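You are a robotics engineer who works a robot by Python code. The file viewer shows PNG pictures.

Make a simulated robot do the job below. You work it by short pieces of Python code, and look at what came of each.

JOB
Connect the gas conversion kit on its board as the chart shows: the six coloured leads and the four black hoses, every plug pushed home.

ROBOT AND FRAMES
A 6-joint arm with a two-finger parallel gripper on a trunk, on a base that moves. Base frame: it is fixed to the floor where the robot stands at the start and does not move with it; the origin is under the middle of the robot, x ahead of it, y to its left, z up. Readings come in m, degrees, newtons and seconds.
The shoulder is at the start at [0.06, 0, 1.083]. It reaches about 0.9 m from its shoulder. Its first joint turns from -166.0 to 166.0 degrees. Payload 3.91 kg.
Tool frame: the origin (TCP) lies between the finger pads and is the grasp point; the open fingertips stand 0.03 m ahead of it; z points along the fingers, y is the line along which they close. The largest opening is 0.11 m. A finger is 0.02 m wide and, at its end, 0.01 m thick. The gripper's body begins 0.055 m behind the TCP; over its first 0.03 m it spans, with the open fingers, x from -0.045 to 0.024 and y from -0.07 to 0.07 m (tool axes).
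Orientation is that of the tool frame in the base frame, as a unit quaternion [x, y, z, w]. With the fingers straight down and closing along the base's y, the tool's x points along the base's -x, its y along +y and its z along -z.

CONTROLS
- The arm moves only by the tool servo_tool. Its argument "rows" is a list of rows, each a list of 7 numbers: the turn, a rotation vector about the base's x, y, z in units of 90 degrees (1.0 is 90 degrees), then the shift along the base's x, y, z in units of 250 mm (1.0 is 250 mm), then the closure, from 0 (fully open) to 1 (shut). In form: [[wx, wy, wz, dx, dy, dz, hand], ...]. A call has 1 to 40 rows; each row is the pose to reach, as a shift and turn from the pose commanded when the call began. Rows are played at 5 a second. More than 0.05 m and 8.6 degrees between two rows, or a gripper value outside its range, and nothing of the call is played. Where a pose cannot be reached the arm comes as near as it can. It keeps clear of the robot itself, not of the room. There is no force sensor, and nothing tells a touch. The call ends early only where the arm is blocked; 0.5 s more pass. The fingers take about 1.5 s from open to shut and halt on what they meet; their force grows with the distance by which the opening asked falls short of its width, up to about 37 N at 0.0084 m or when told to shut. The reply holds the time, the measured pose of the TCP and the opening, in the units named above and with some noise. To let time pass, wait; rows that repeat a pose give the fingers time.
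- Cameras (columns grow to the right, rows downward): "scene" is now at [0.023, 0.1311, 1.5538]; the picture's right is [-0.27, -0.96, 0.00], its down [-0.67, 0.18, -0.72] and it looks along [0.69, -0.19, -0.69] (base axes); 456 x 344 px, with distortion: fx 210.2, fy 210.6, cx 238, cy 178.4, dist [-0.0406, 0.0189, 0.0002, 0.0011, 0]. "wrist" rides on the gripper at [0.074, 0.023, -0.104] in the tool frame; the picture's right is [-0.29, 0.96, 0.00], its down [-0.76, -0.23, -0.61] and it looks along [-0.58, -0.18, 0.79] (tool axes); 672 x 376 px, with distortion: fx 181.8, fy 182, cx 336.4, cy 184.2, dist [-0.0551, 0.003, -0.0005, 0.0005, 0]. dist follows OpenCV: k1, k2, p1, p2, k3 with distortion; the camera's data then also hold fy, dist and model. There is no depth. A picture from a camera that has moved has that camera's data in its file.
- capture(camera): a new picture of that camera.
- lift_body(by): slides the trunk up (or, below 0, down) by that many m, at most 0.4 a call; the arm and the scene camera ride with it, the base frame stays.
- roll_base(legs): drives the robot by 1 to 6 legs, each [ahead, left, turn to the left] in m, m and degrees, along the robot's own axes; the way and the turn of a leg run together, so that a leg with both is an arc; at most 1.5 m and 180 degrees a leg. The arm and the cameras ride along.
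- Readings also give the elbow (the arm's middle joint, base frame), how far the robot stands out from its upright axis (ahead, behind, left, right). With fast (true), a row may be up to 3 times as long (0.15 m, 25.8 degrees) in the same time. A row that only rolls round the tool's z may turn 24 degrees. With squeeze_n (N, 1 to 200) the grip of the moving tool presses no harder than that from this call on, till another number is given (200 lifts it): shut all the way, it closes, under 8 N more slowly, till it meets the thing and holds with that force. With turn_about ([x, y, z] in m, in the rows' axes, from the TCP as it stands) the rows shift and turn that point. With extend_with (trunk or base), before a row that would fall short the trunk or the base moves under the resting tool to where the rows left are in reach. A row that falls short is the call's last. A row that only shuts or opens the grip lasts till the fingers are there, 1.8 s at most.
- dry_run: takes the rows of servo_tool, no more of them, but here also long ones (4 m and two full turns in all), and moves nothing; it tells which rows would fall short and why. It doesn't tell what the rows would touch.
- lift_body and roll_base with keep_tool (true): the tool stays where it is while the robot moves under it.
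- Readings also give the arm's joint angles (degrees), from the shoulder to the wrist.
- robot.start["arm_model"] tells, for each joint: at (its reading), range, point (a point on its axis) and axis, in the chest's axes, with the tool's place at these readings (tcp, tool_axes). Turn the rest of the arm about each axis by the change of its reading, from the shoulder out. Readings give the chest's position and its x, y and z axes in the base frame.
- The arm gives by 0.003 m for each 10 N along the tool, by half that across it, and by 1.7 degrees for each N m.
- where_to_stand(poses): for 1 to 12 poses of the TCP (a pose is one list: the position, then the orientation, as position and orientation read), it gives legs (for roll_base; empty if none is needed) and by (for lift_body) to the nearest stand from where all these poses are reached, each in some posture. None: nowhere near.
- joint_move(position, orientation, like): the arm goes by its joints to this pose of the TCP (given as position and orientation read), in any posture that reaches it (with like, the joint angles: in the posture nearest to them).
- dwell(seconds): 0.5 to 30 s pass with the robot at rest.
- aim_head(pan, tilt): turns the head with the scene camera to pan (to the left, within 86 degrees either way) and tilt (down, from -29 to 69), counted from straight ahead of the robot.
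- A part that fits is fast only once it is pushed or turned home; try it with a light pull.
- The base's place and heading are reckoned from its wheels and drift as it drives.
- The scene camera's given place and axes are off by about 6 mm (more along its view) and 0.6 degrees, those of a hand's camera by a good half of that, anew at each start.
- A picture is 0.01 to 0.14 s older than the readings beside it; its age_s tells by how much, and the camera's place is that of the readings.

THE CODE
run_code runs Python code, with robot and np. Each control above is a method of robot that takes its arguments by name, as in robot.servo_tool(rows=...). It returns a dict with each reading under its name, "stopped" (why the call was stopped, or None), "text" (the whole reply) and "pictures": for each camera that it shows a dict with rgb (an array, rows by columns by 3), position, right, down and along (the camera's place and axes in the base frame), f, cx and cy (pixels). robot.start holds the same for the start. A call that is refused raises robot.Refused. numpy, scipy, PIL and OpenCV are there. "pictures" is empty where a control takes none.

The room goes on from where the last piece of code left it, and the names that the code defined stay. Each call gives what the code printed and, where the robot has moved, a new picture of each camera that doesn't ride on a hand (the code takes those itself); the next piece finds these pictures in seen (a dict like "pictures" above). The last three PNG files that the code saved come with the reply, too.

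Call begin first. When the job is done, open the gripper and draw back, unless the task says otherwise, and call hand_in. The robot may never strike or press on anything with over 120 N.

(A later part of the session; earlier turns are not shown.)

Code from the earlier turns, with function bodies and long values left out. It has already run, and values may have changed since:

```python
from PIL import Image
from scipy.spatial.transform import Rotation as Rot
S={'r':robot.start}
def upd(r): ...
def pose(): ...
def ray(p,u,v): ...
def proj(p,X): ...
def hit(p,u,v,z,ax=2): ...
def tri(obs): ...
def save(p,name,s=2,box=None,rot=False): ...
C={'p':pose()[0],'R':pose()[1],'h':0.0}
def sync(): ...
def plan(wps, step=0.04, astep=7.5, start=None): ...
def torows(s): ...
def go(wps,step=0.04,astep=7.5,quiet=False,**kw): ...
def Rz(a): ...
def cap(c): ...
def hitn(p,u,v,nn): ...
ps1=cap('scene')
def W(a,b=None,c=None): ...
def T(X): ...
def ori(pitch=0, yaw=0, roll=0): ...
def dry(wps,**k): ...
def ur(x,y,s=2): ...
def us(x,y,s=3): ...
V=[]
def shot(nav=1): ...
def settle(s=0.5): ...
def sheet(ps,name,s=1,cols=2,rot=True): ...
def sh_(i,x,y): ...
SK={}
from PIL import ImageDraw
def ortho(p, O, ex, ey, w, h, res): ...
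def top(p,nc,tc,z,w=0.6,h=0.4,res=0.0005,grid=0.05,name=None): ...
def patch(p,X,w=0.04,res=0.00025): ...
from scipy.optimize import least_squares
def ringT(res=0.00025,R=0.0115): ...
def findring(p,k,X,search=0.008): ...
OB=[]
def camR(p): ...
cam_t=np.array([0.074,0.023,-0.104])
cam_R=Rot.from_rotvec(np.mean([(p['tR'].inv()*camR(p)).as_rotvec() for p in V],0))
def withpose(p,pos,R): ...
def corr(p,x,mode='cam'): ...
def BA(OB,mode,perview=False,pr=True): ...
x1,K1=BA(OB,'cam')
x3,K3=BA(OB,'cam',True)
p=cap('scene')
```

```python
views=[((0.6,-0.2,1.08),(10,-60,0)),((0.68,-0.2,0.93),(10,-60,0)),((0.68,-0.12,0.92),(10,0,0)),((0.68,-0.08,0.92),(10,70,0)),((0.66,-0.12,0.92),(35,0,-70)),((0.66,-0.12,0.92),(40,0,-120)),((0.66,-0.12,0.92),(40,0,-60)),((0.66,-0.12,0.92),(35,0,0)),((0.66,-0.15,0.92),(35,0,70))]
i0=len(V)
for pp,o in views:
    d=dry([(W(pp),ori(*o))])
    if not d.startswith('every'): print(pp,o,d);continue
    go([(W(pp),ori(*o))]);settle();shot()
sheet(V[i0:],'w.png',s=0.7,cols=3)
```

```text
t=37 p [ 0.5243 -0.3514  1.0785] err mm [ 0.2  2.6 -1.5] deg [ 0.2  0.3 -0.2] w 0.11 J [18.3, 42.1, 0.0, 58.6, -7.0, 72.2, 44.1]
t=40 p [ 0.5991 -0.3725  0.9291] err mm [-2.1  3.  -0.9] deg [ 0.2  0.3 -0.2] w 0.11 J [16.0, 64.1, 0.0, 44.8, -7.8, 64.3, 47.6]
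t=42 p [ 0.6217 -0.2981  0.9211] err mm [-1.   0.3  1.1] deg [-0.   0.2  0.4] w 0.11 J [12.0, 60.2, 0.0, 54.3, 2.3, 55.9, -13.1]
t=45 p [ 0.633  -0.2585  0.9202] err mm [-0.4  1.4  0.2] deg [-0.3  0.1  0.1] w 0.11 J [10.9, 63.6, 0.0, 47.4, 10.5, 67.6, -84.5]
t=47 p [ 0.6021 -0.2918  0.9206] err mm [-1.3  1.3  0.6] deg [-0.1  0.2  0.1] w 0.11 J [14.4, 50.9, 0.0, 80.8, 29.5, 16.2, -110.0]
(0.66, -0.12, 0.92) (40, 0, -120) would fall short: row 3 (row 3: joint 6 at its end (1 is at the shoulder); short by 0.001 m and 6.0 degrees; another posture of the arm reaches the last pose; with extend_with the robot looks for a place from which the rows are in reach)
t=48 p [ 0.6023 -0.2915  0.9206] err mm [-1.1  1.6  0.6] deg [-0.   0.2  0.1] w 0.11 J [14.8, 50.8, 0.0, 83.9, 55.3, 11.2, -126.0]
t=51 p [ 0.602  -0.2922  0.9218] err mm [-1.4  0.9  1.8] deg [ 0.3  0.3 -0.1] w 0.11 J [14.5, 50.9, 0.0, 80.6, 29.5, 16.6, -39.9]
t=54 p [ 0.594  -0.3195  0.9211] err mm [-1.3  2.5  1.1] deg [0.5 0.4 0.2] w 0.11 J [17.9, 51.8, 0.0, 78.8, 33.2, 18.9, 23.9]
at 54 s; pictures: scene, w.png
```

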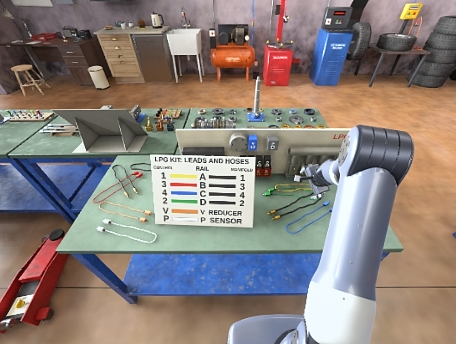

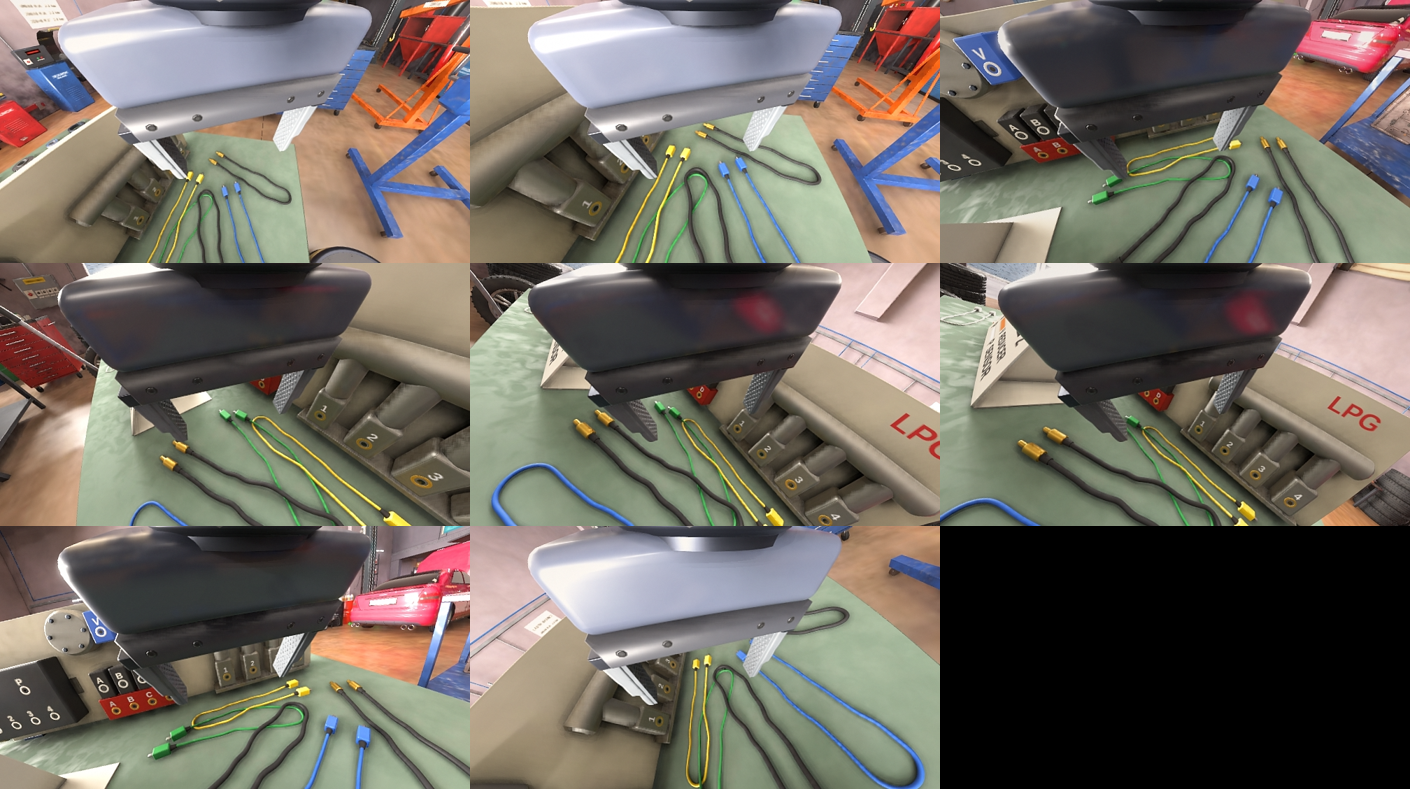

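```python
go([(W(0.55,-0.15,1.05),ori(20,0)),(W(0.45,-0.05,1.25),ori(10,0))])
SK.update({k:v.copy() for k,v in K3.items()});SK['C2']=SK['C3']+[-.0005,0.0433,0];SK['C1']=SK['C3']+[-.001,0.0866,0]
OB=[]
for i,p in enumerate(V):
    q=corr(p,x3[:6]);s=''
    for k in SK:
        f=findring(q,k,SK[k],0.006)
        if f and f[1]>0.8: OB.append((i,k,f[0]));s+=' %s:%.2f'%(k,f[1])
    print(i,s)
OB=[o for o in OB if o[1]!='C1']
x1,K1=BA(OB,'cam',True);x2,K2=BA(OB,'tcp',True)
for k in K1: print(k,K1[k],K2[k])
```

```text
t=59 p [ 0.4168 -0.1702  1.2482] err mm [-3.2 -1.  -1.8] deg [-0.3  0.2 -0. ] w 0.11 J [8.8, 7.6, 0.0, 76.9, 1.2, 85.7, -8.3]
0  C3:0.93 C4:0.94 CV:0.90 CP:0.94 RA:0.93 RB:0.93 RC:0.95 RD:0.94 HA:0.94 HB:0.92 HC:0.94 HD:0.90 M1:0.86 M2:0.85 M3:0.86 M4:0.91 V:0.95
1  C1:0.94 C2:0.93 C3:0.94 C4:0.93 CV:0.94 CP:0.94 RC:0.93 RD:0.95 HA:0.95 HB:0.87 HC:0.90 HD:0.93 M1:0.89 M2:0.89 M3:0.93 M4:0.90
2  HA:0.92 HB:0.90 HC:0.91 HD:0.90 M1:0.92 M2:0.93 M3:0.96
3  RA:0.90 RB:0.91 RC:0.92 HA:0.87 HB:0.89 HC:0.85 HD:0.91 M1:0.92 M2:0.88 V:0.90
4  C4:0.93 RA:0.94 RB:0.94 RC:0.92 RD:0.94 HA:0.93 HB:0.91 HC:0.90 HD:0.90 M2:0.91 M3:0.88 M4:0.95 V:0.91 P:0.91
5  C4:0.92 RA:0.93 RB:0.91 RC:0.93 RD:0.93 HA:0.92 HB:0.92 HC:0.93 HD:0.91 M1:0.85 M2:0.88 M3:0.88 M4:0.85 V:0.93 P:0.93
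6  RB:0.86 RC:0.81 RD:0.87 M2:0.82 M3:0.93 V:0.91 P:0.92
7  V:0.86
8  RD:0.91 HD:0.85 P:0.92
9  M1:0.81 M2:0.86
10  M1:0.91
11  C3:0.90 C4:0.91 RA:0.89 RB:0.91 HA:0.91 HB:0.92 V:0.91
12  HD:0.93 M1:0.89 M2:0.92 M3:0.93
13  HD:0.91 M1:0.87 M2:0.89 M3:0.94
14  HD:0.93 M1:0.86 M2:0.89 M3:0.91 M4:0.96
15  C2:0.93 C3:0.93 C4:0.94 CP:0.93 RA:0.92 RB:0.95 HA:0.94 HB:0.90 HC:0.93 M1:0.87 M2:0.84 V:0.95
16  M1:0.90 M2:0.86 M3:0.83
cam rms 0.053016678444734844 x [1.0623 7.227  0.9599] [-0.3163 -0.1244 -0.2372]
[[ 0.09 -0.56  0.15  0.01 -0.03 -0.08]
 [-0.01 -0.27  0.15  0.05 -0.04 -0.07]
 [-0.17 -0.08 -0.16  0.02  0.02 -0.02]
 [-0.08  0.01  0.24  0.05 -0.01  0.03]
 [ 0.01  0.    0.48 -0.04 -0.01  0.07]
 [-0.38  0.97 -1.34  0.03  0.12  0.06]
 [-0.09  0.18  0.32  0.   -0.04  0.05]
 [ 0.05 -0.02  0.09 -0.01 -0.03 -0.  ]
 [ 0.02 -0.13 -0.01 -0.04 -0.01 -0.02]
 [ 0.28  0.23  0.16  0.02 -0.06  0.04]
 [ 0.03  0.06  0.01  0.   -0.    0.01]
 [ 0.56  0.1  -0.99 -0.03  0.06 -0.05]
 [ 0.28  0.07  0.34  0.01 -0.06  0.02]
 [ 0.16 -0.23  0.25 -0.06 -0.03  0.  ]
 [-0.22 -0.24 -0.02 -0.    0.01 -0.03]
 [-0.04  0.43 -0.26  0.07  0.02  0.05]
 [-0.49 -0.34 -0.04 -0.04  0.05 -0.06]]
tcp rms 0.04738223245749834 x [0.4778 6.6623 1.5858] [-0.2575 -0.094  -0.223 ]
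[[ 0.59 -0.54 -0.11 -0.04  0.01 -0.02]
 [-0.8  -0.34 -0.03  0.    0.02 -0.05]
 [-0.11  0.24 -0.21 -0.02  0.04  0.03]
 [ 0.38  0.27 -0.06 -0.   -0.01  0.01]
 [-0.   -0.3   0.22  0.04 -0.01  0.  ]
 [-0.25  0.02  0.35 -0.02 -0.03  0.01]
 [ 0.07  0.11  0.11  0.03 -0.04  0.02]
 [-0.08  0.03 -0.13  0.01  0.04  0.  ]
 [-0.03  0.24 -0.24  0.06  0.04  0.04]
 [ 0.38  0.15  0.21  0.01 -0.09  0.04]
 [-0.5  -0.22 -0.34 -0.01  0.07 -0.03]
 [ 0.31  0.3   0.1  -0.01 -0.06 -0.04]
 [ 0.18  0.03  0.28  0.01 -0.04  0.01]
 [-0.2  -0.06  0.08  0.02 -0.   -0.02]
 [-0.21  0.2  -0.    0.01  0.02  0.03]
 [ 0.3   0.01 -0.23  0.07  0.02 -0.02]
 [-0.1  -0.18  0.01 -0.01  0.01 -0.03]]
C2 [0.8193 0.3436 0.8457] [0.8204 0.3447 0.8451]
C3 [0.8189 0.2986 0.846 ] [0.8198 0.2993 0.8455]
C4 [0.8197 0.2552 0.846 ] [0.8212 0.2568 0.8451]
CP [0.8186 0.2761 0.9157] [0.8212 0.279  0.9149]
CV [0.8164 0.3613 0.916 ] [0.8192 0.365  0.9151]
HA [0.8212 0.132  0.823 ] [0.8226 0.1331 0.8223]
HB [0.8216 0.092  0.8231] [0.8229 0.0931 0.8224]
HC [0.8224 0.0525 0.8229] [0.8236 0.0534 0.8223]
HD [0.8228 0.0127 0.8229] [0.8239 0.0135 0.8223]
M1 [ 0.8246 -0.127   0.8356] [ 0.8259 -0.1262  0.8349]
M2 [ 0.8252 -0.1967  0.8356] [ 0.8265 -0.1959  0.835 ]
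M3 [ 0.8258 -0.2664  0.8357] [ 0.8273 -0.2657  0.835 ]
M4 [ 0.8266 -0.3361  0.8358] [ 0.8282 -0.3355  0.835 ]
P [ 0.8232 -0.002   0.9884] [ 0.8244 -0.0012  0.9878]
RA [0.8213 0.1321 0.8806] [0.8226 0.1332 0.88  ]
RB [0.8218 0.0923 0.8806] [0.8231 0.0933 0.8799]
RC [0.8225 0.0526 0.8805] [0.8237 0.0535 0.8799]
RD [0.8229 0.0128 0.8806] [0.824  0.0136 0.88  ]
V [0.822  0.0897 0.9904] [0.8233 0.0906 0.9898]
at 59 s; pictures: scene
```

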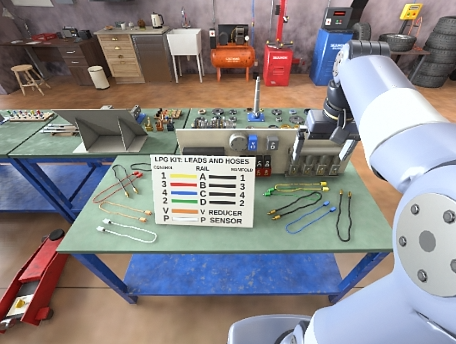

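```python
HE=(x1[:6]+x2[:6])/2
ct=cam_t+cam_R.apply(HE[:3]);cR=cam_R*Rot.from_rotvec(HE[3:])
print(ct)
def toolcam(p,t_=None,R_=None):
    return withpose(p,ct if t_ is None else t_,cR if R_ is None else R_)
def grip(h,n=2,**kw):
    return go([(None,None,h)]+[(None,None,h)]*(n-1),**kw)
FP=[]
for h in (0,0.5,0.75,1.0):
    grip(h,3);settle();FP.append(shot(2));print(S['r']['width'])
def zoom(p,box,s,pts=(),lines=(),rot=True):
    im=Image.fromarray(p['rgb'][box[1]:box[3],box[0]:box[2]]);im=im.resize((im.width*s,im.height*s),Image.BICUBIC);d=ImageDraw.Draw(im)
    f=lambda uv:((uv[0]-box[0]+0.5)*s,(uv[1]-box[1]+0.5)*s)
    for uv,c in pts:
        x,y=f(uv);d.line([x-4,y,x+4,y],fill=c);d.line([x,y-4,x,y+4],fill=c)
    for L,c in lines: d.line([f(u) for u in L],fill=c)
    return im.rotate(180) if rot else im
ims=[]
for p in FP:
    w=p['w'];ls=[]
    for q,c in ((toolcam(p),(255,0,0)),(toolcam(p,cam_t,cam_R),(0,255,255))):
        for sg in(-1,1):
            ls.append((proj(q,[[.01,sg*w/2,0],[.01,sg*w/2,.03],[-.01,sg*w/2,.03],[-.01,sg*w/2,0]]),c))
    ims.append(np.array(zoom(p,(250,100,460,200),6,lines=ls)))
Image.fromarray(np.vstack(ims[:2])).save('w.png');Image.fromarray(np.vstack(ims[2:])).save('w2.png')
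```

```text
[ 0.0678  0.0219 -0.1072]
t=59 p [ 0.4168 -0.1702  1.2482] err mm [-3.2 -1.  -1.8] deg [-0.3  0.2 -0. ] w 0.11 J [8.8, 7.6, 0.0, 76.9, 1.2, 85.7, -8.4]
0.11
t=61 p [ 0.4169 -0.1703  1.2484] err mm [-3.1 -1.1 -1.6] deg [-0.2  0.2 -0.1] w 0.0549 J [8.9, 7.7, 0.0, 76.8, 1.4, 85.8, -8.5]
0.0549
t=63 p [ 0.418  -0.1706  1.2484] err mm [-2.  -1.4 -1.6] deg [-0.2  0.2 -0.1] w 0.0278 J [8.8, 7.7, 0.0, 76.8, 1.4, 85.7, -8.4]
0.0278
t=65 p [ 0.4178 -0.1706  1.2488] err mm [-2.2 -1.4 -1.2] deg [-0.2  0.2 -0.1] w 0.0 J [8.8, 7.7, 0.0, 76.7, 1.4, 85.8, -8.4]
0.0
at 66 s; pictures: scene, w.png, w2.png
```

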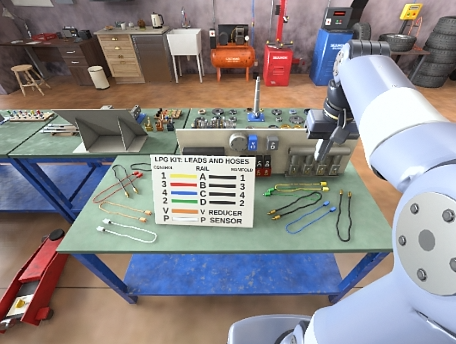

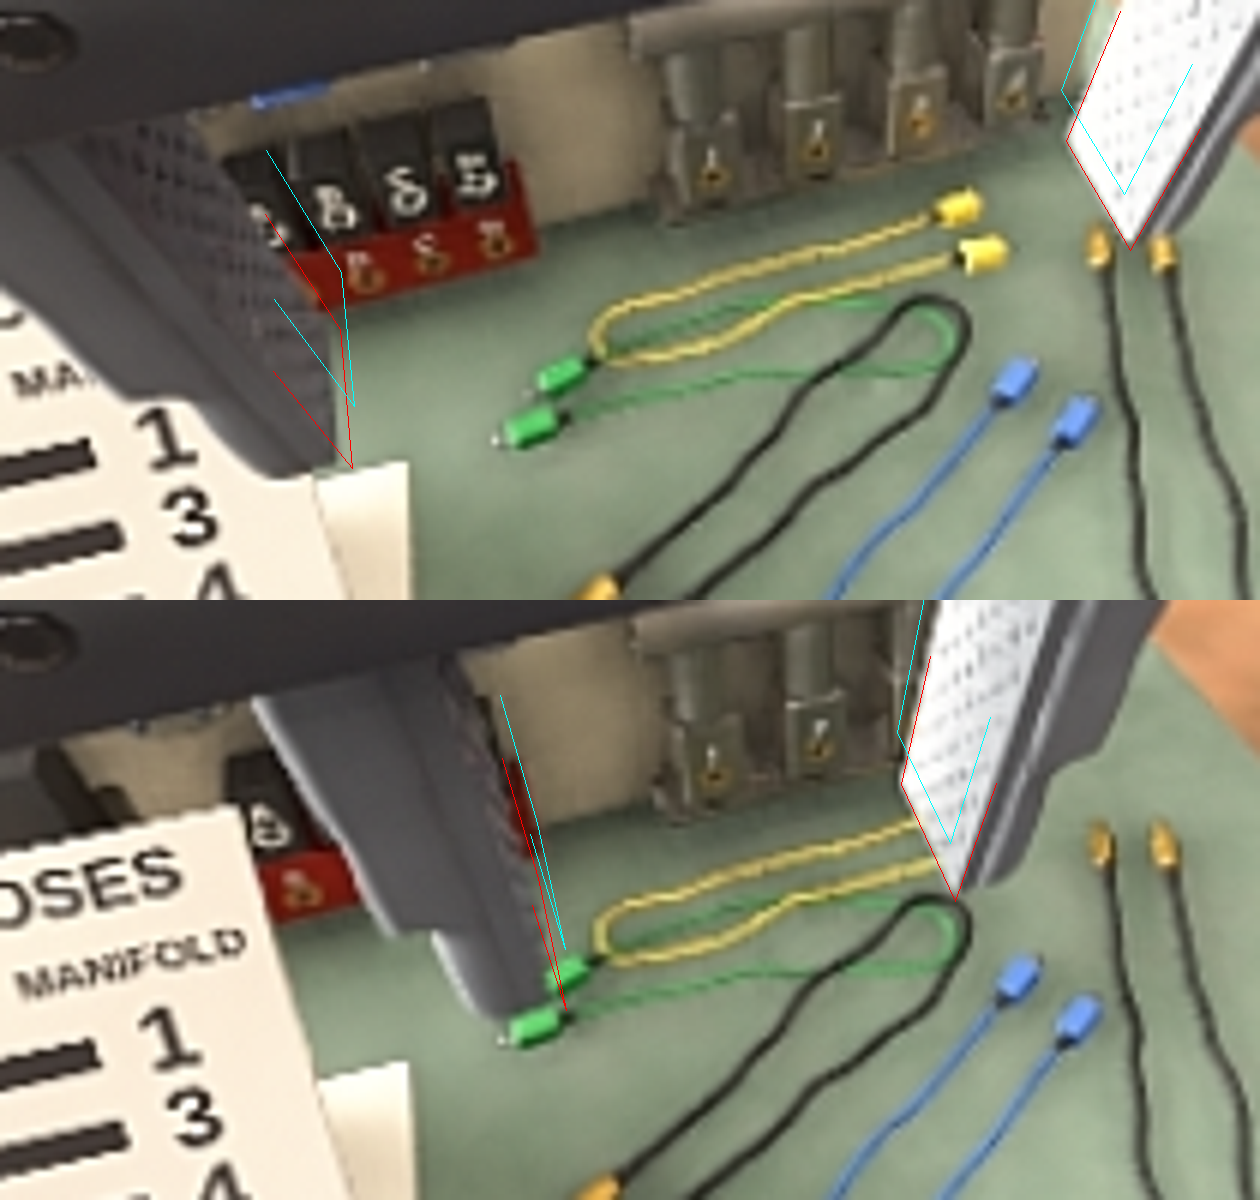

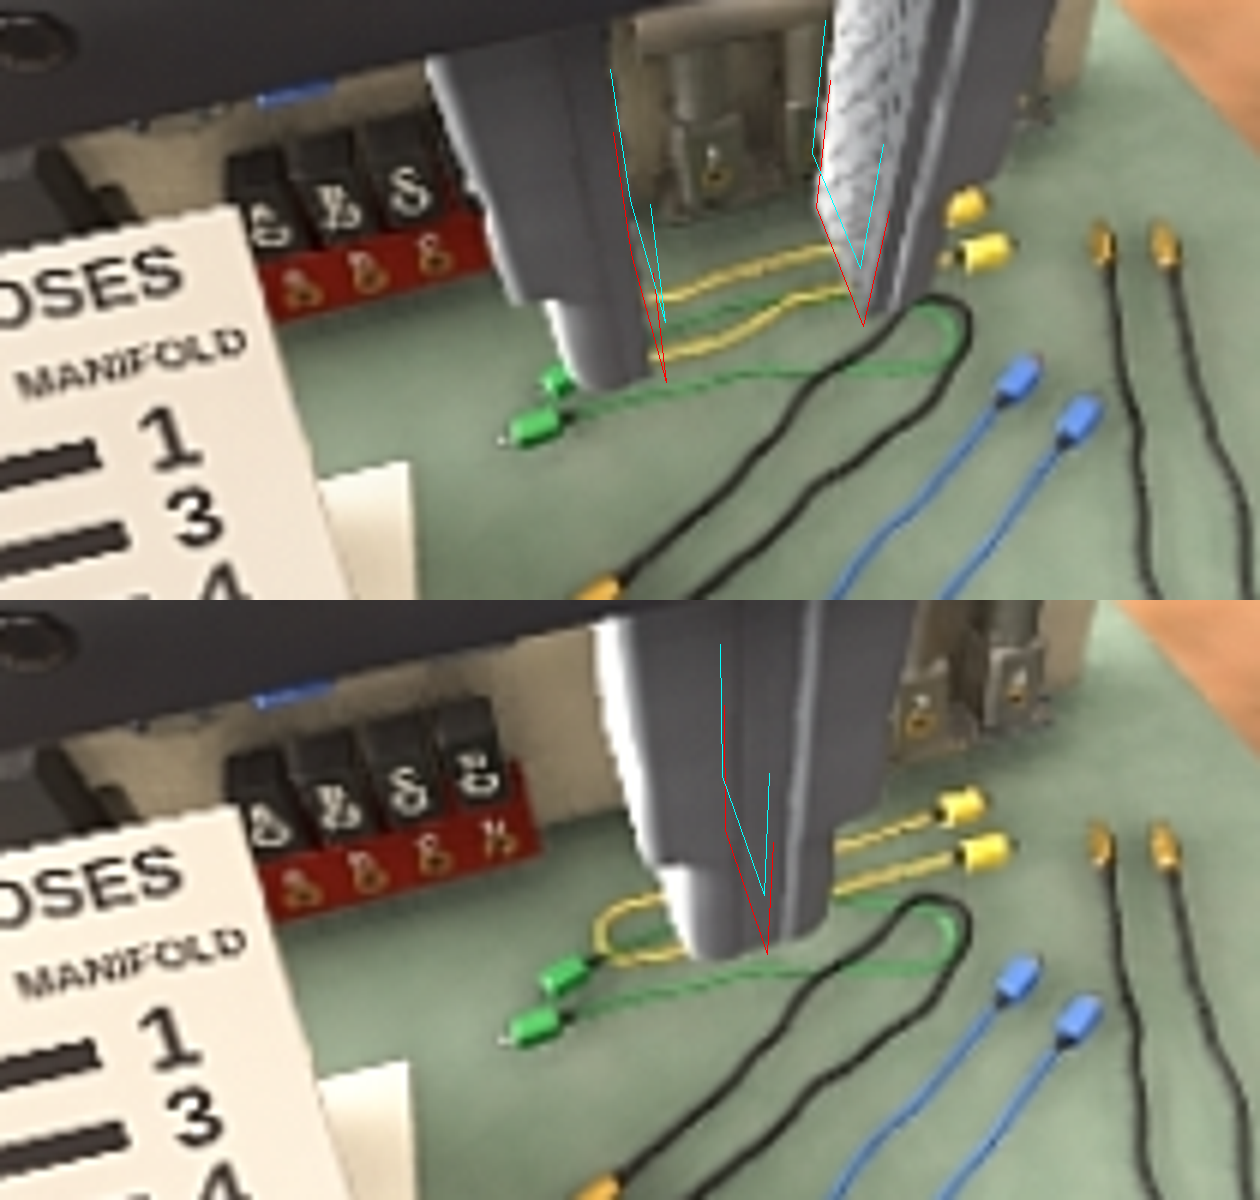

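```python
ct[1]-=0.001
HE[:3]=cam_R.inv().apply(ct-cam_t)
def fix(p):
    if 'pos0' not in p: p['pos0']=np.array(p['position']);p['R0']=camR(p)
    a=corr(p,HE,'cam');b=corr(p,HE,'tcp')
    Ra,Rb=camR(a),camR(b)
    q=withpose(p,(a['position']+b['position'])/2,Rot.from_rotvec((Rb*Ra.inv()).as_rotvec()/2)*Ra)
    p.update(q);return p
def corr(p,x,mode='cam'):
    if mode=='cam': pos,R=(p['pos0'],p['R0']) if 'pos0' in p else (p['position'],camR(p))
    else: pos,R=p['tp']+p['tR'].apply(cam_t),p['tR']*cam_R
    return withpose(p,pos+R.apply(x[:3]),R*Rot.from_rotvec(x[3:6]))
for p in V: fix(p)
_shot=shot
def shot(nav=1): return fix(_shot(nav))
N0=0.824
SK={'HA':(.1335,.8223),'HB':(.0935,.8223),'HC':(.0535,.8223),'HD':(.0135,.8223),'RA':(.1335,.8803),'RB':(.0935,.8803),'RC':(.0535,.8803),'RD':(.0135,.8803),
'M1':(-.1265,.835),'M2':(-.1965,.835),'M3':(-.2665,.835),'M4':(-.3365,.835),'P':(-.0013,.9882),'V':(.0908,.9902),'C4':(.2575,.8453),'C3':(.3007,.8453),'C2':(.344,.8453),'C1':(.3872,.8453),'CP':(.279,.9152),'CV':(.3655,.9152)}
SK={k:np.array([N0,v[0],v[1]]) for k,v in SK.items()}
RF=Rz(-14.9);tF=W(0,0,0)*0
tF=Rz(-15.6).apply([0.824,0.0135,0.8223])-RF.apply(SK['HD'])
def W(a,b=None,c=None):
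    v=np.array(a if b is None else [a,b,c],float);return RF.apply(v)+tF
def D(a,b=None,c=None):
    v=np.array(a if b is None else [a,b,c],float);return RF.apply(v)
def T(X): return RF.inv().apply(np.array(X)-tF)
def top(p,nc,tc,z,w=0.6,h=0.4,res=0.0005,grid=0.05,name=None):
    im=Image.fromarray(ortho(p,W(nc,tc,z),D(0,-1,0),D(-1,0,0),w,h,res));d=ImageDraw.Draw(im,'RGBA')
    if grid:
      for tt in np.arange(np.ceil((tc-w/2)/grid),np.floor((tc+w/2)/grid)+1)*grid:
        x=(tc-tt)/res+im.width/2;d.line([x,0,x,im.height],fill=(255,255,255,50));d.text((x+2,2),'%.2f'%tt,fill=(255,255,0))
      for nn in np.arange(np.ceil((nc-h/2)/grid),np.floor((nc+h/2)/grid)+1)*grid:
        y=(nc-nn)/res+im.height/2;d.line([0,y,im.width,y],fill=(255,255,255,50));d.text((2,y+2),'%.2f'%nn,fill=(255,255,0))
    if name: im.save(name)
    return im
EX,EY=D(0,-1,0),D(0,0,-1)
def rings(p,search=0.006,thr=0.82,keys=None):
    global EX,EY
    EX,EY=D(0,-1,0),D(0,0,-1);o=[]
    for k in (keys or SK):
        f=findring(p,k,SK[k],search)
        if f and f[1]>thr: o.append((k,f[0],f[1],f[2]))
    return o
def localize(ps,search=0.006,sig=(0.02,0.02,0.003,0.03),apply=True,thr=0.82):
    # refit bench frame (n,t,z,yaw) to ring sightings
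    global RF,tF
    ob=[(p,k,uv) for p in ps for k,uv,_,_ in rings(p,search,thr)]
    if len(ob)<2: print('too few rings',len(ob));return
    c=np.mean([SK[k] for _,k,_ in ob],0)
    def res(x):
        return np.concatenate([proj(p,W(Rot.from_rotvec([0,0,x[3]]).apply(SK[k]-c)+c+x[:3]))[0]-uv for p,k,uv in ob]+[x/np.array(sig)*0.4])
    s=least_squares(res,np.zeros(4),x_scale=0.001,loss='soft_l1',f_scale=0.5);x=s.x
    e=res(x)[:-4];print('loc: %d rings'%len(ob),'d mm',(x[:3]*1000).round(1),'yaw %.2f'%np.degrees(x[3]),'rms %.2f'%np.sqrt((e**2).mean()))
    if apply:
        Rr=Rot.from_rotvec([0,0,x[3]]);tF=W(c+x[:3]-Rr.apply(c));RF=RF*Rr
localize(V[:17])
for nm,o in {'gtip':[(1,957,343),(2,289,669),(3,781,739),(4,56,1109),(5,829,1089)],'foot':[(1,913,343),(2,256,659),(4,33,1108),(5,793,1096)],'gusset':[(1,845,349),(2,206,650)]}.items():
    X,e=tri([sh_(*a) for a in o]);print(nm,T(X),e)
X,e=tri([(V[0],*ur(124,431)),(V[1],671-(746-672),375-71)]);print('chartTR',T(X),e)
X,e=tri([(V[6],*ur(725,567)),(V[14],671-(971-940)/0.7,375-(405-263)/0.7)]);print('chartBR',T(X),e)
top(V[7],0.65,-0.1,0.785,1.0,0.6,0.00075,name='w.png')
top(ps1,0.7,0.2,0.785,1.5,0.7,0.0011,grid=0.1,name='w2.png')
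```

```text
loc: 126 rings d mm [ 0.5 -0.8 -0.3] yaw 0.06 rms 0.40
gtip [0.7098 0.0334 0.7894] [[0.3, -0.2], [-0.6, -1.0], [-0.5, 3.2], [-1.1, 0.4], [1.1, -1.6]]
foot [0.7197 0.0895 0.7807] [[-0.5, -0.7], [-0.3, -0.2], [-0.8, 0.7], [1.4, -0.2]]
gusset [0.7153 0.1752 0.7824] [[0.2, -0.9], [-0.2, 0.7]]
chartTR [0.6788 0.0935 1.0461] [[-1.7, 0.6], [2.3, -0.6]]
chartBR [0.5288 0.0957 0.7899] [[0.0, -0.1], [-0.2, 0.1]]
at 66 s; pictures: w.png, w2.png
```

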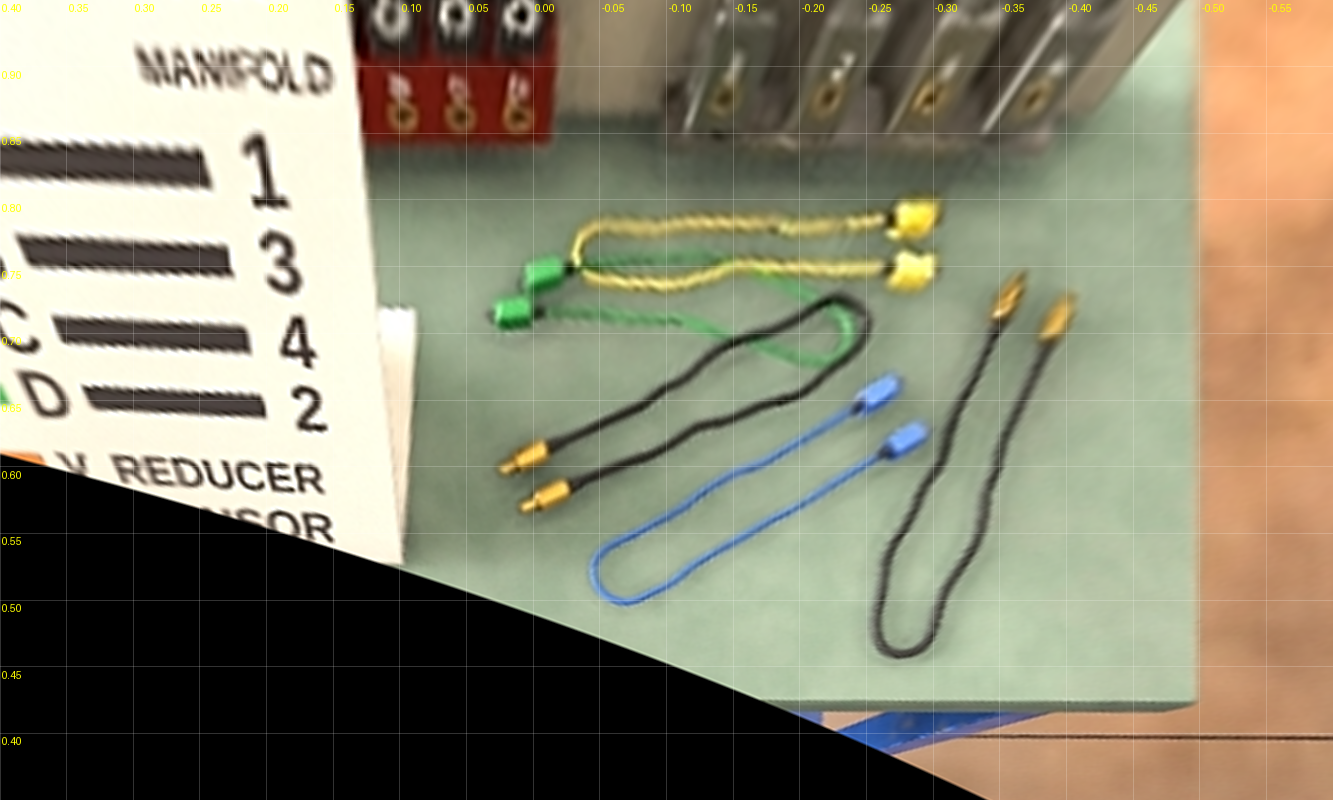

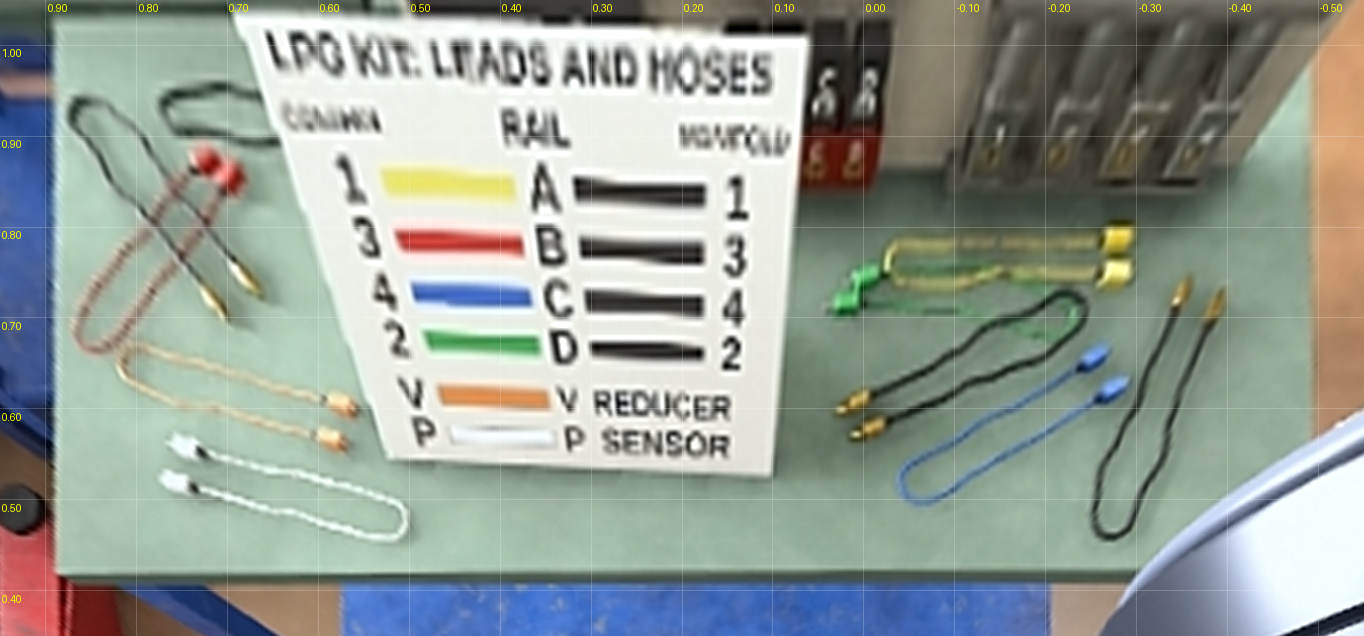

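```python
grip(0,2)
def basepos():
    b=S['r']['robot x, y, heading'];return T([b[0],b[1],0])[:2],b[2]-np.degrees(RF.as_rotvec()[2])
def drive(nn,tt,hd=0,**kw):
    (n0,t0),h0=basepos();d=Rz(-h0).apply([nn-n0,tt-t0,0])
    if abs(hd-h0)<1.0: hd=h0
    r=upd(robot.roll_base(legs=[[float(d[0]),float(d[1]),float(hd-h0)]],**kw));settle();sync();print('base',basepos(),r['stopped'],'tcp',T(C['p']))
drive(0.09,0.35)
wps=[(W(0.72,0.3,1.2),ori(10,0))];print(dry(wps))
```

```text
t=68 p [ 0.4176 -0.1706  1.2489] err mm [-2.4 -1.4 -1.1] deg [-0.2  0.3 -0. ] w 0.1099 J [8.8, 7.7, 0.0, 76.7, 1.3, 85.9, -8.4]
base (array([0.089 , 0.3447]), np.float64(-0.06043353417535613)) None tcp [0.536  0.2904 1.2483]
every row is in reach
at 71 s; pictures: scene
```

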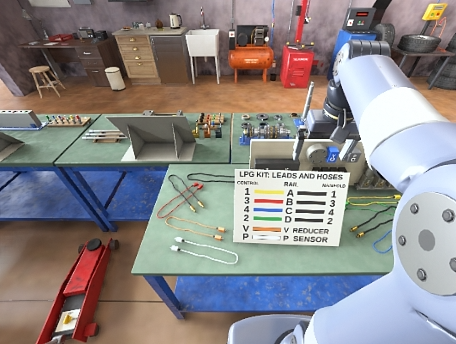

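```python
i0=len(V)
for pp,o in [((0.74,0.3,1.15),(10,0,0)),((0.76,0.42,1.13),(5,-60,0)),((0.74,0.65,1.12),(10,0,0)),((0.70,0.62,1.0),(10,-30,0))]:
    d=dry([(W(pp),ori(*o))])
    if not d.startswith('every'): print(pp,o,d);continue
    go([(W(pp),ori(*o))]);settle();shot()
sheet(V[i0:],'w.png')
localize(V[i0:],0.02,apply=False)
```

```text
t=73 p [0.7894 0.0881 1.1507] err mm [-0.3 -0.8  1. ] deg [-0.2  0.2 -0.1] w 0.1099 J [4.5, 41.9, 0.0, 46.6, 0.6, 81.5, -4.7]
t=76 p [0.8382 0.2022 1.1291] err mm [-1.6  2.4 -0.6] deg [-0.1  0.3  0.1] w 0.1099 J [-8.8, 52.6, 0.0, 31.3, -4.7, 94.5, 68.0]
t=79 p [0.8794 0.4261 1.1207] err mm [ 0.1 -1.2  1. ] deg [ 0.  -0.1  0.1] w 0.1099 J [-28.8, 58.8, 0.0, 21.4, -4.7, 90.8, 28.1]
t=81 p [0.8311 0.4074 1.0015] err mm [-1.9 -1.1  1.8] deg [-0.1  0.3 -0. ] w 0.1099 J [-29.4, 54.5, 0.0, 50.3, -9.2, 70.5, 62.0]
loc: 4 rings d mm [-2.5 -2.5  1.7] yaw -0.21 rms 0.17
at 81 s; pictures: scene, w.png
```

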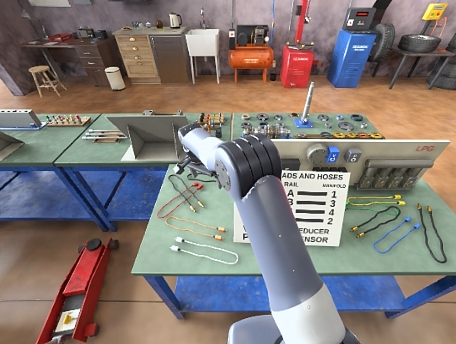

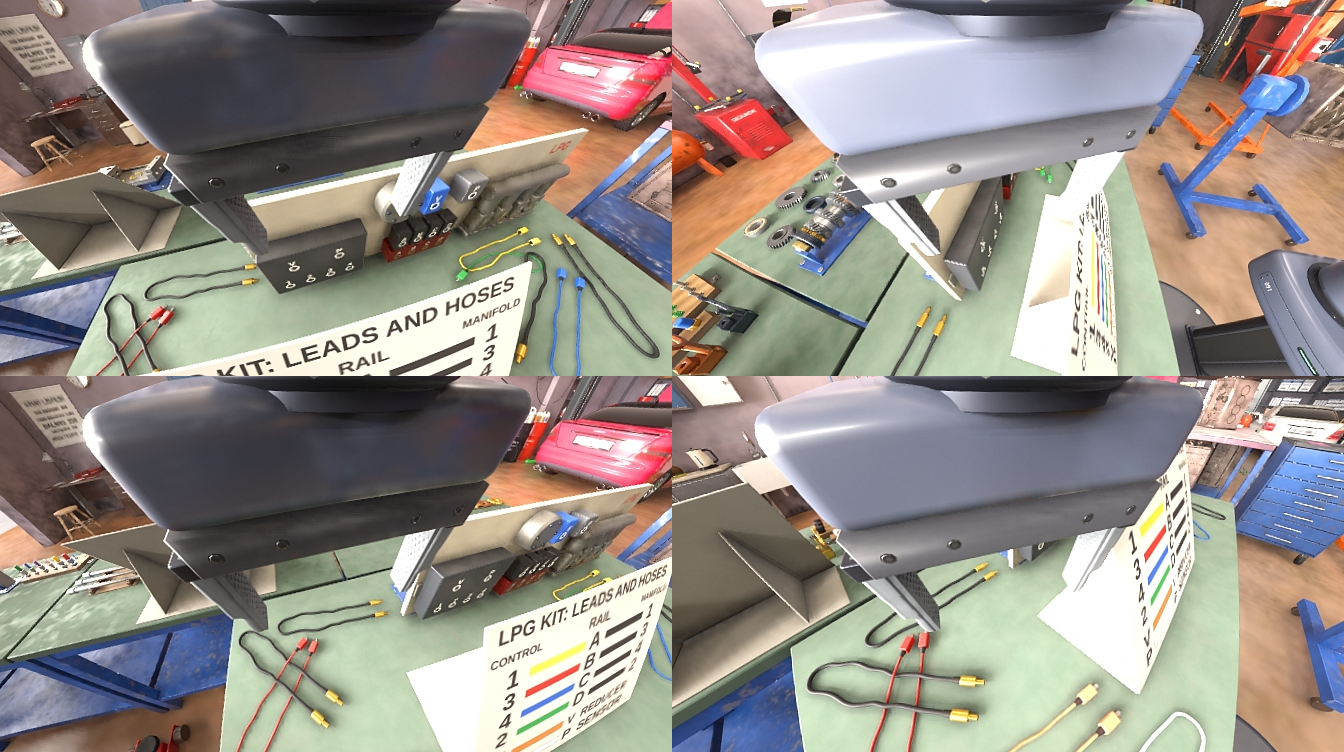

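```python
go([(W(0.70,0.66,1.05),None),(W(0.66,0.64,1.2),ori(10,0))])
localize(V[i0:],0.02)
a,b,c,d=V[i0:i0+4]
def s2(p,j,x,y): return (p,671-(x-672*(j%2)),375-(y-376*(j//2)))
for nm,o in {'footBL':[s2(b,1,1010,356),s2(c,2,407,673),s2(d,3,1038,615)],'TR':[s2(a,0,531,263),(V[0],*ur(124,431))],'TL':[s2(c,2,485,627),(seen['scene'],232,168)],'boardTR':[s2(a,0,586,128),(V[1],671-(1232-672),375-53)],'boardTL':[s2(a,0,246,202),(ps1,*us(529,386))]}.items():
    X,e=tri(o);print(nm,T(X),e)
print(T(hit(d,*s2(d,3,1138,693)[1:],0.782)))
top(c,0.72,0.6,0.787,0.7,0.6,0.0006,name='w.png')
save(b,'w2.png',4,(150,0,450,220),rot=True)
```

```text
t=83 p [0.7972 0.4397 1.201 ] err mm [-2.2  1.6  1.3] deg [-0.  -0.2  0.1] w 0.1099 J [-32.0, 41.7, 0.0, 38.4, -5.2, 91.1, 31.2]
loc: 4 rings d mm [-2.5 -2.5  1.7] yaw -0.21 rms 0.17
footBL [0.7373 0.5082 0.7848] [[-0.9, 0.3], [0.1, 0.0], [0.9, 0.2]]
TR [0.6773 0.0913 1.0434] [[0.1, -0.3], [-0.4, 0.4]]
TL [0.695  0.5211 1.0516] [[0.9, -3.4], [0.5, -0.8]]
boardTR [ 0.874  -0.4201  1.0539] [[0.6, -0.2], [-0.7, 0.7]]
boardTL [0.8661 0.4228 1.0604] [[15.5, -4.1], [4.8, 0.0]]
[0.5467 0.5142 0.7806]
at 83 s; pictures: scene, w.png, w2.png
```

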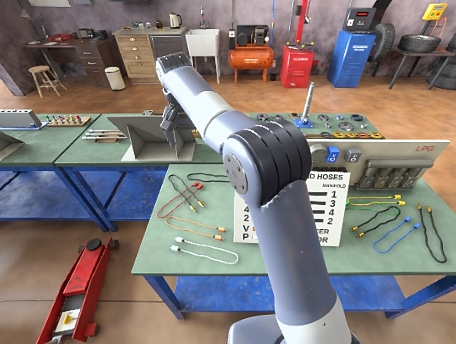

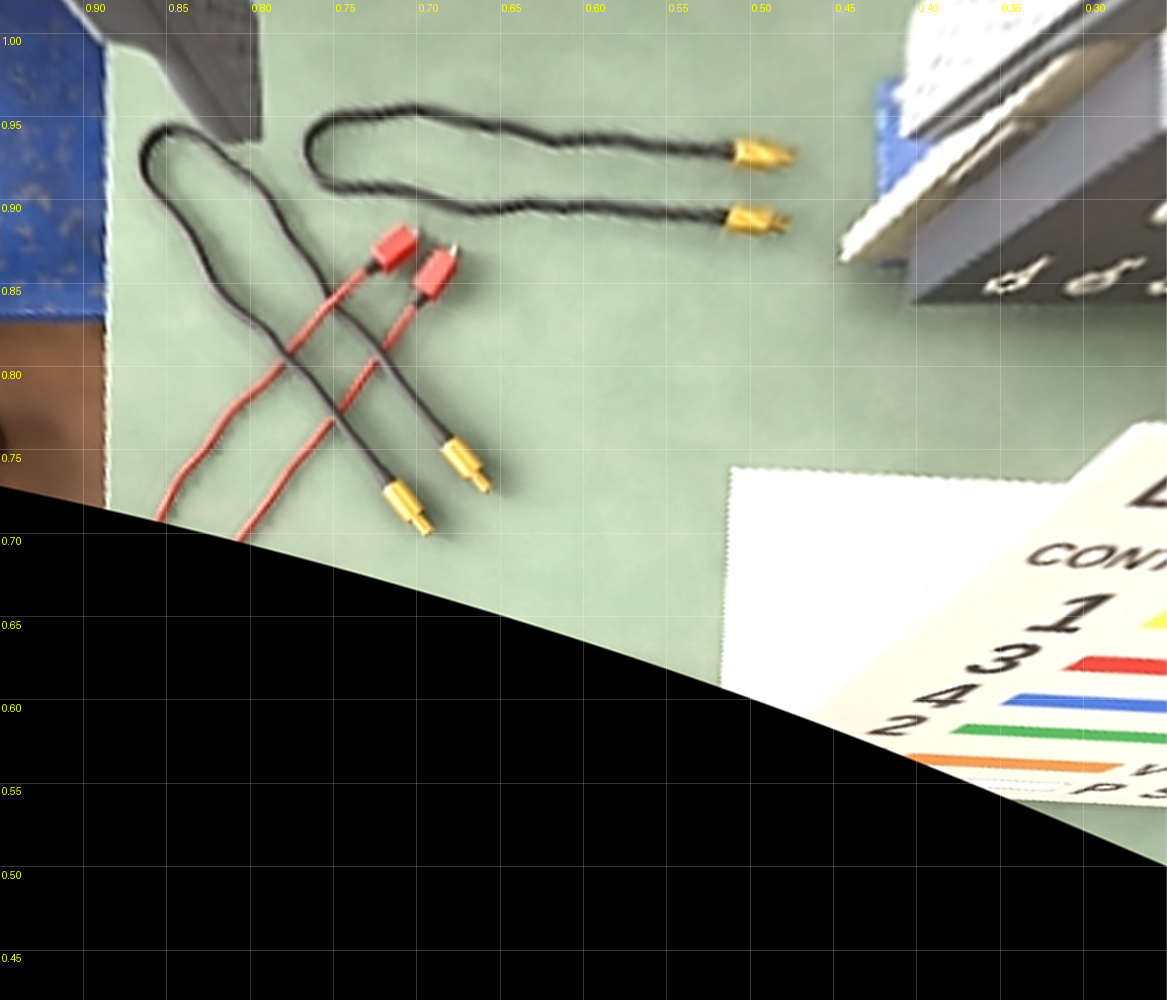

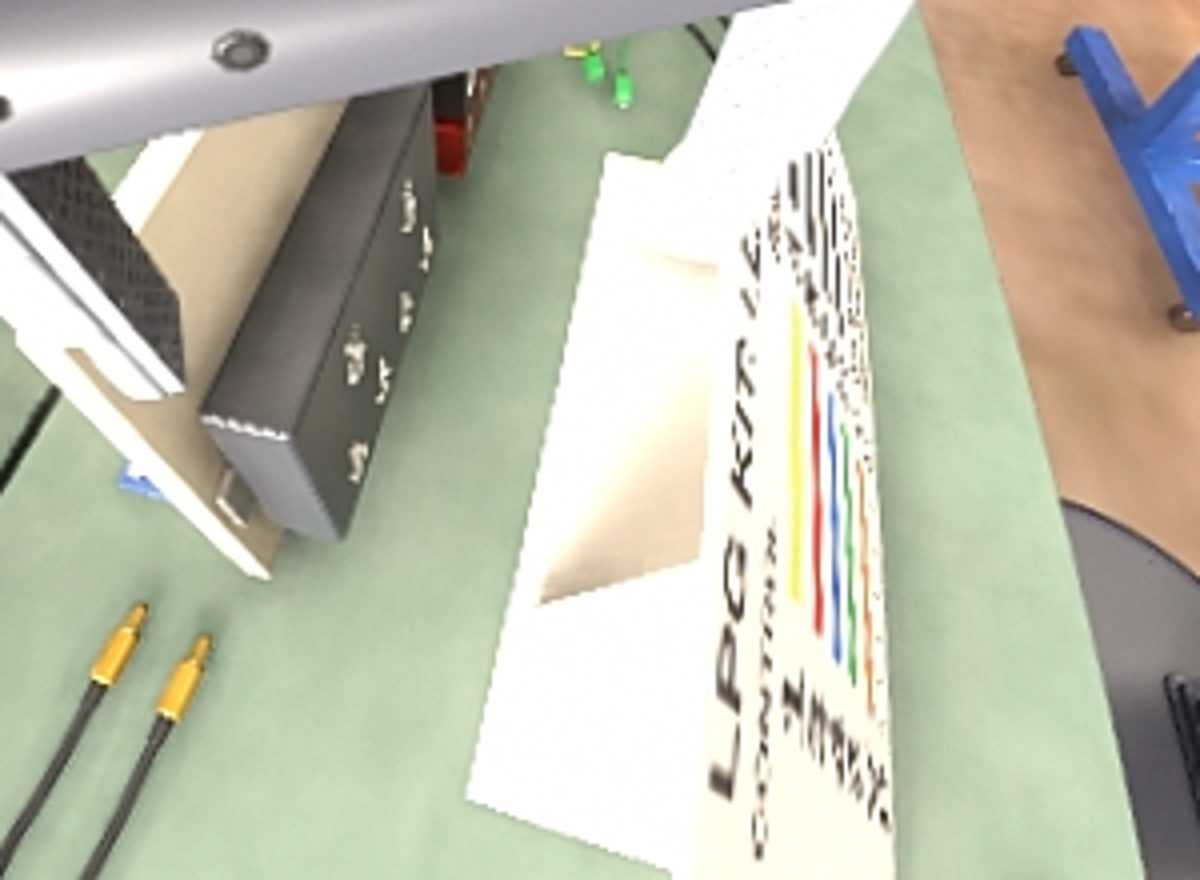

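```python
AM=robot.start['arm_model'];JI=[0,1,3,4,5,6]
Pt=np.array(AM['point']);Ax=np.array(AM['axis']);Q0=np.array(AM['at']);RG=np.array(AM['range'])
def rod(a,th):
    K=np.array([[0,-a[2],a[1]],[a[2],0,-a[0]],[-a[1],a[0],0]]);return np.eye(3)+np.sin(th)*K+(1-np.cos(th))*K@K
def chest():
    r=S['r'];return np.array(r['chest position']),np.array(r['chest axes']).T if False else np.array(r['chest axes'])
def fk(q,ch=None):
    cp,cM=ch or chest();R=cM.copy();t_=cp.copy();pts=[];axs=[]
    for j in JI:
        a=Ax[j]/np.linalg.norm(Ax[j]);pts.append(R@Pt[j]+t_);axs.append(R@a)
        Rj=rod(a,np.radians(q[j]-Q0[j]));t_=t_+R@(Pt[j]-Rj@Pt[j]);R=R@Rj
    return R@np.array(AM['tcp'])+t_,R@np.array(AM['tool_axes']).T,np.array(pts),np.array(axs)
def ik(p,R,q,ch=None,it=40):
    q=np.array(q,float);M=R.as_matrix()
    for i in range(it):
        tp,tR,pts,axs=fk(q,ch);e=np.r_[p-tp,0.2*Rot.from_matrix(M@tR.T).as_rotvec()]
        if np.linalg.norm(e)<2e-4: break
        J=np.vstack([np.cross(axs,tp-pts).T,0.2*axs.T])
        dq=np.degrees(J.T@np.linalg.solve(J@J.T+1e-5*np.eye(6),e));dq*=min(1,15/np.abs(dq).max())
        q[JI]=np.clip(q[JI]+dq,RG[JI,0],RG[JI,1])
    return q,np.linalg.norm(e)
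tp,tR,pts,axs=fk(S['r']['joint angles']);print(tp,pose()[0],pts[2],S['r']['elbow'])
ZT=0.780
def box(lo,hi): lo,hi=np.array(lo,float),np.array(hi,float);return ((lo+hi)/2,np.eye(3),(hi-lo)/2)
def chartboxes(c,yaw):
    # c: (n,t) of middle of the bottom front edge
    Rr=Rz(yaw).as_matrix();o=np.array([c[0],c[1],ZT]);Rl=Rr@Rot.from_euler('y',30,degrees=True).as_matrix()
    B=[(o+Rl@[0,0,0.153],Rl,np.array([0.004,0.212,0.155])),(o+Rr@[0.095,0,0.002],Rr,np.array([0.097,0.212,0.003]))]
    Rg=Rr@Rot.from_euler('y',-20,degrees=True).as_matrix()
    for s in(-1,1): B.append((o+Rr@[0.12,s*0.126,0.085],Rg,np.array([0.035,0.003,0.105])))
    return B
CH={'c':(0.536,0.304),'yaw':-2.4}
def envb():
    E={'table':[box([0.42,-0.5,0.74],[1.03,0.9,ZT])],'board':[box([0.866,-0.425,0.78],[0.885,0.45,1.058]),box([0.88,-0.4,0.78],[0.98,0.425,0.83])],'parts':[box([0.824,-0.38,0.78],[0.87,0.425,0.965]),box([0.82,-0.03,0.95],[0.87,0.21,1.035])]}
    if CH.get('c') is not None: E['chart']=chartboxes(CH['c'],CH['yaw'])
    return E
def sdf(X,b):
    q=np.abs((X-b[0])@b[1])-b[2];return np.linalg.norm(np.maximum(q,0),axis=1)+np.minimum(q.max(1),0)
def gridpts(xs,ys,zs): return np.array([[x,y,z] for x in xs for y in ys for z in zs])
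BODY=np.vstack([gridpts([-.045,-.02,0,.024],np.linspace(-.072,.072,9),[-.055,-.07,-.085]),gridpts([-.045,0,.028],np.linspace(-.075,.075,7),[-.105])])
def robotpts(p,R,w,q=None,ch=None):
    f=np.vstack([gridpts([-.01,.01],[s*w/2,s*(w/2+.009)],[.03,.02]) for s in(-1,1)]+[gridpts([-.011,.011],[s*w/2,s*(w/2+.016)],[.012,-.01,-.03,-.05]) for s in(-1,1)])
    G={'finger':(p+R.apply(f),0),'body':(p+R.apply(BODY),0),'cam':(p+R.apply([[.077,.023,-.119]]),0.027),'stalk':(p+R.apply([[.055,.015,-.13]]),0.015),'neck':(p+R.apply([[0,0,z] for z in(-.12,-.14,-.16,-.18)]),0.043)}
    if q is not None:
        _,_,pts,axs=fk(q,ch);u=np.linspace(0,1,14)[:,None]
        G['wrist']=(pts[4]+np.array([-.025,0,.025])[:,None]*axs[4],0.052)
        e2=pts[4]+(pts[2]-pts[4])@axs[3]*axs[3]
        G['fore']=(pts[4]+(e2-pts[4])*u,0.055);G['upper']=(pts[1]+(pts[2]-pts[1])*u,0.07)
    return G
def clear(p,R,w,q=None,ch=None,skip=()):
    out={};E=envb()
    for g,(X,r) in robotpts(p,R,w,q,ch).items():
        X=T(X)
        for e,B in E.items():
            if (g,e) in skip: continue
            out[(g,e)]=min(sdf(X,b).min() for b in B)-r
    return out
def check(wps,q0=None,ch=None,start=None,skip=(),pr=True,thr=0.02):
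    q=np.array(q0 if q0 is not None else S['r']['joint angles'],float);mn={};bad=0;jump=0;lim=1e9
    for p,R,h in plan(wps,0.02,5,start):
        q1,e=ik(p,R,q,ch);jump=max(jump,np.abs(q1-q).max());q=q1;bad=max(bad,e)
        lim=min(lim,(q[JI]-RG[JI,0]).min(),(RG[JI,1]-q[JI]).min())
        for k,v in clear(p,R,0.11*(1-h),q,ch,skip).items(): mn[k]=min(mn.get(k,9),v)
    low={k[0]+'/'+k[1]:round(v*1000) for k,v in mn.items() if v<thr}
    if pr: print('ikerr %.4f jump %.0f lim %.0f'%(bad,jump,lim),'q',q[JI].round(0),low)
    return dict(bad=bad,jump=jump,lim=lim,q=q,mn=mn,low=low)
def chartframe(c=None,yaw=None):
    c=c or CH['c'];yaw=CH['yaw'] if yaw is None else yaw
    Rl=(Rz(yaw)*Rot.from_euler('y',30,degrees=True));return np.array([c[0],c[1],ZT]),Rl
o,Rl=chartframe();print(o+Rl.apply([0,.21,.305]),o+Rl.apply([0,-.21,.305]))
for roll in (90,-90):
  Rg=ori(-30,CH['yaw'],roll);g=o+Rl.apply([0,0,0.305-0.018])
  check([(W(0.66,0.45,1.22),ori(0,0,roll/2),0.5),(W(g+Rl.apply([0,0,0.09])),Rg,0.5),(W(g),Rg,0.5)])
```

```text
[0.6445 0.7334 1.2024] [0.7972 0.4397 1.201 ] [0.3805 0.4768 1.3753] [0.4389, 0.3523, 1.3739]
[0.6972 0.5074 1.0441] [0.6796 0.0878 1.0441]
ikerr 0.1388 jump 35 lim 0 q [ 38.  64.  32.  -3. 114.  85.] {}
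ikerr 0.1387 jump 35 lim 0 q [ 38.  64.  32.  -3. 114. -95.] {}
at 83 s; pictures: none, as the robot has not moved
```

```python
def chest():
    r=S['r'];return np.array(r['chest position']),np.array(r['chest axes']).T
tp,tR,pts,axs=fk(S['r']['joint angles']);print(tp,pose()[0],pts[2],S['r']['elbow'],S['r']['trunk travel left (down, up)'])
for roll in (90,-90):
  Rg=ori(-30,CH['yaw'],roll);g=o+Rl.apply([0,0,0.305-0.018])
  wps=[(W(0.66,0.45,1.22),ori(0,0,roll/2),0.5),(W(g+Rl.apply([0,0,0.07])),Rg,0.5),(W(g),Rg,0.5)]
  check(wps);print(dry(wps))
```

```text
[0.7976 0.4388 1.2006] [0.7972 0.4397 1.201 ] [0.4409 0.3494 1.3746] [0.4389, 0.3523, 1.3739] [-0.523, 0.067]
ikerr 0.1006 jump 16 lim 0 q [  5.  61.  37.  -1. 112.  87.] {}
would fall short: row 5, 6, 7 (row 5: joint 5 at its end (1 is at the shoulder); short by 0.005 m and 2.0 degrees; another posture of the arm reaches the last pose; with extend_with the robot looks for a place from which the rows are in reach)
ikerr 0.1006 jump 16 lim 0 q [  5.  61.  37.  -1. 112. -93.] {}
would fall short: row 6, 7 (row 6: joint 5 at its end (1 is at the shoulder); short by 0.069 m and 18.0 degrees; another posture of the arm reaches the last pose; with extend_with the robot looks for a place from which the rows are in reach)
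at 83 s; pictures: scene
```

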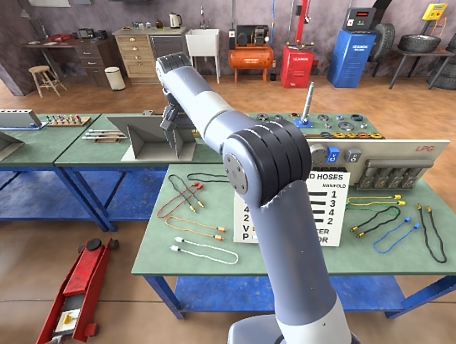

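```python
r=upd(robot.lift_body(by=0.06));settle();sync();print(S['r']['trunk travel left (down, up)'],S['r']['chest position'],T(C['p']))
o,Rl=chartframe();g=o+Rl.apply([0,0,0.305-0.012])
Rg=ori(-30,CH['yaw'],-90)
wps=[(W(0.64,0.45,1.2),ori(0,0,-45),0.5),(W(g+[0.005,0,0.09]),ori(-15,CH['yaw'],-90),0.5),(W(g+Rl.apply([0,0,0.045])),ori(-22,CH['yaw'],-90),0.5),(W(g),Rg,0.5),(W(g+[0,0,0.03]),Rg,0.5),(W(g+[-0.1,0,0.03]),Rg,0.5)]
for i in range(2,7): check(wps[:i])
print(dry(wps))
```

```text
[-0.583, 0.007] [0.1736, 0.3021, 1.142] [0.6596 0.6438 1.2588]
ikerr 0.0000 jump 6 lim 18 q [  5.  50.  47.  -1.  97. -93.] {}
ikerr 0.0000 jump 6 lim 12 q [  5.  61.  38.  -1. 103. -93.] {'finger/chart': 19}
ikerr 0.0000 jump 6 lim 9 q [  5.  65.  39.  -1. 106. -92.] {'finger/chart': 19}
ikerr 0.0002 jump 6 lim 6 q [  5.  63.  38.  -1. 109. -93.] {'finger/chart': 9}
ikerr 0.0002 jump 7 lim 6 q [  6.  47.  69.  -2.  95. -93.] {'finger/chart': 0}
every row is in reach
at 85 s; pictures: scene
```

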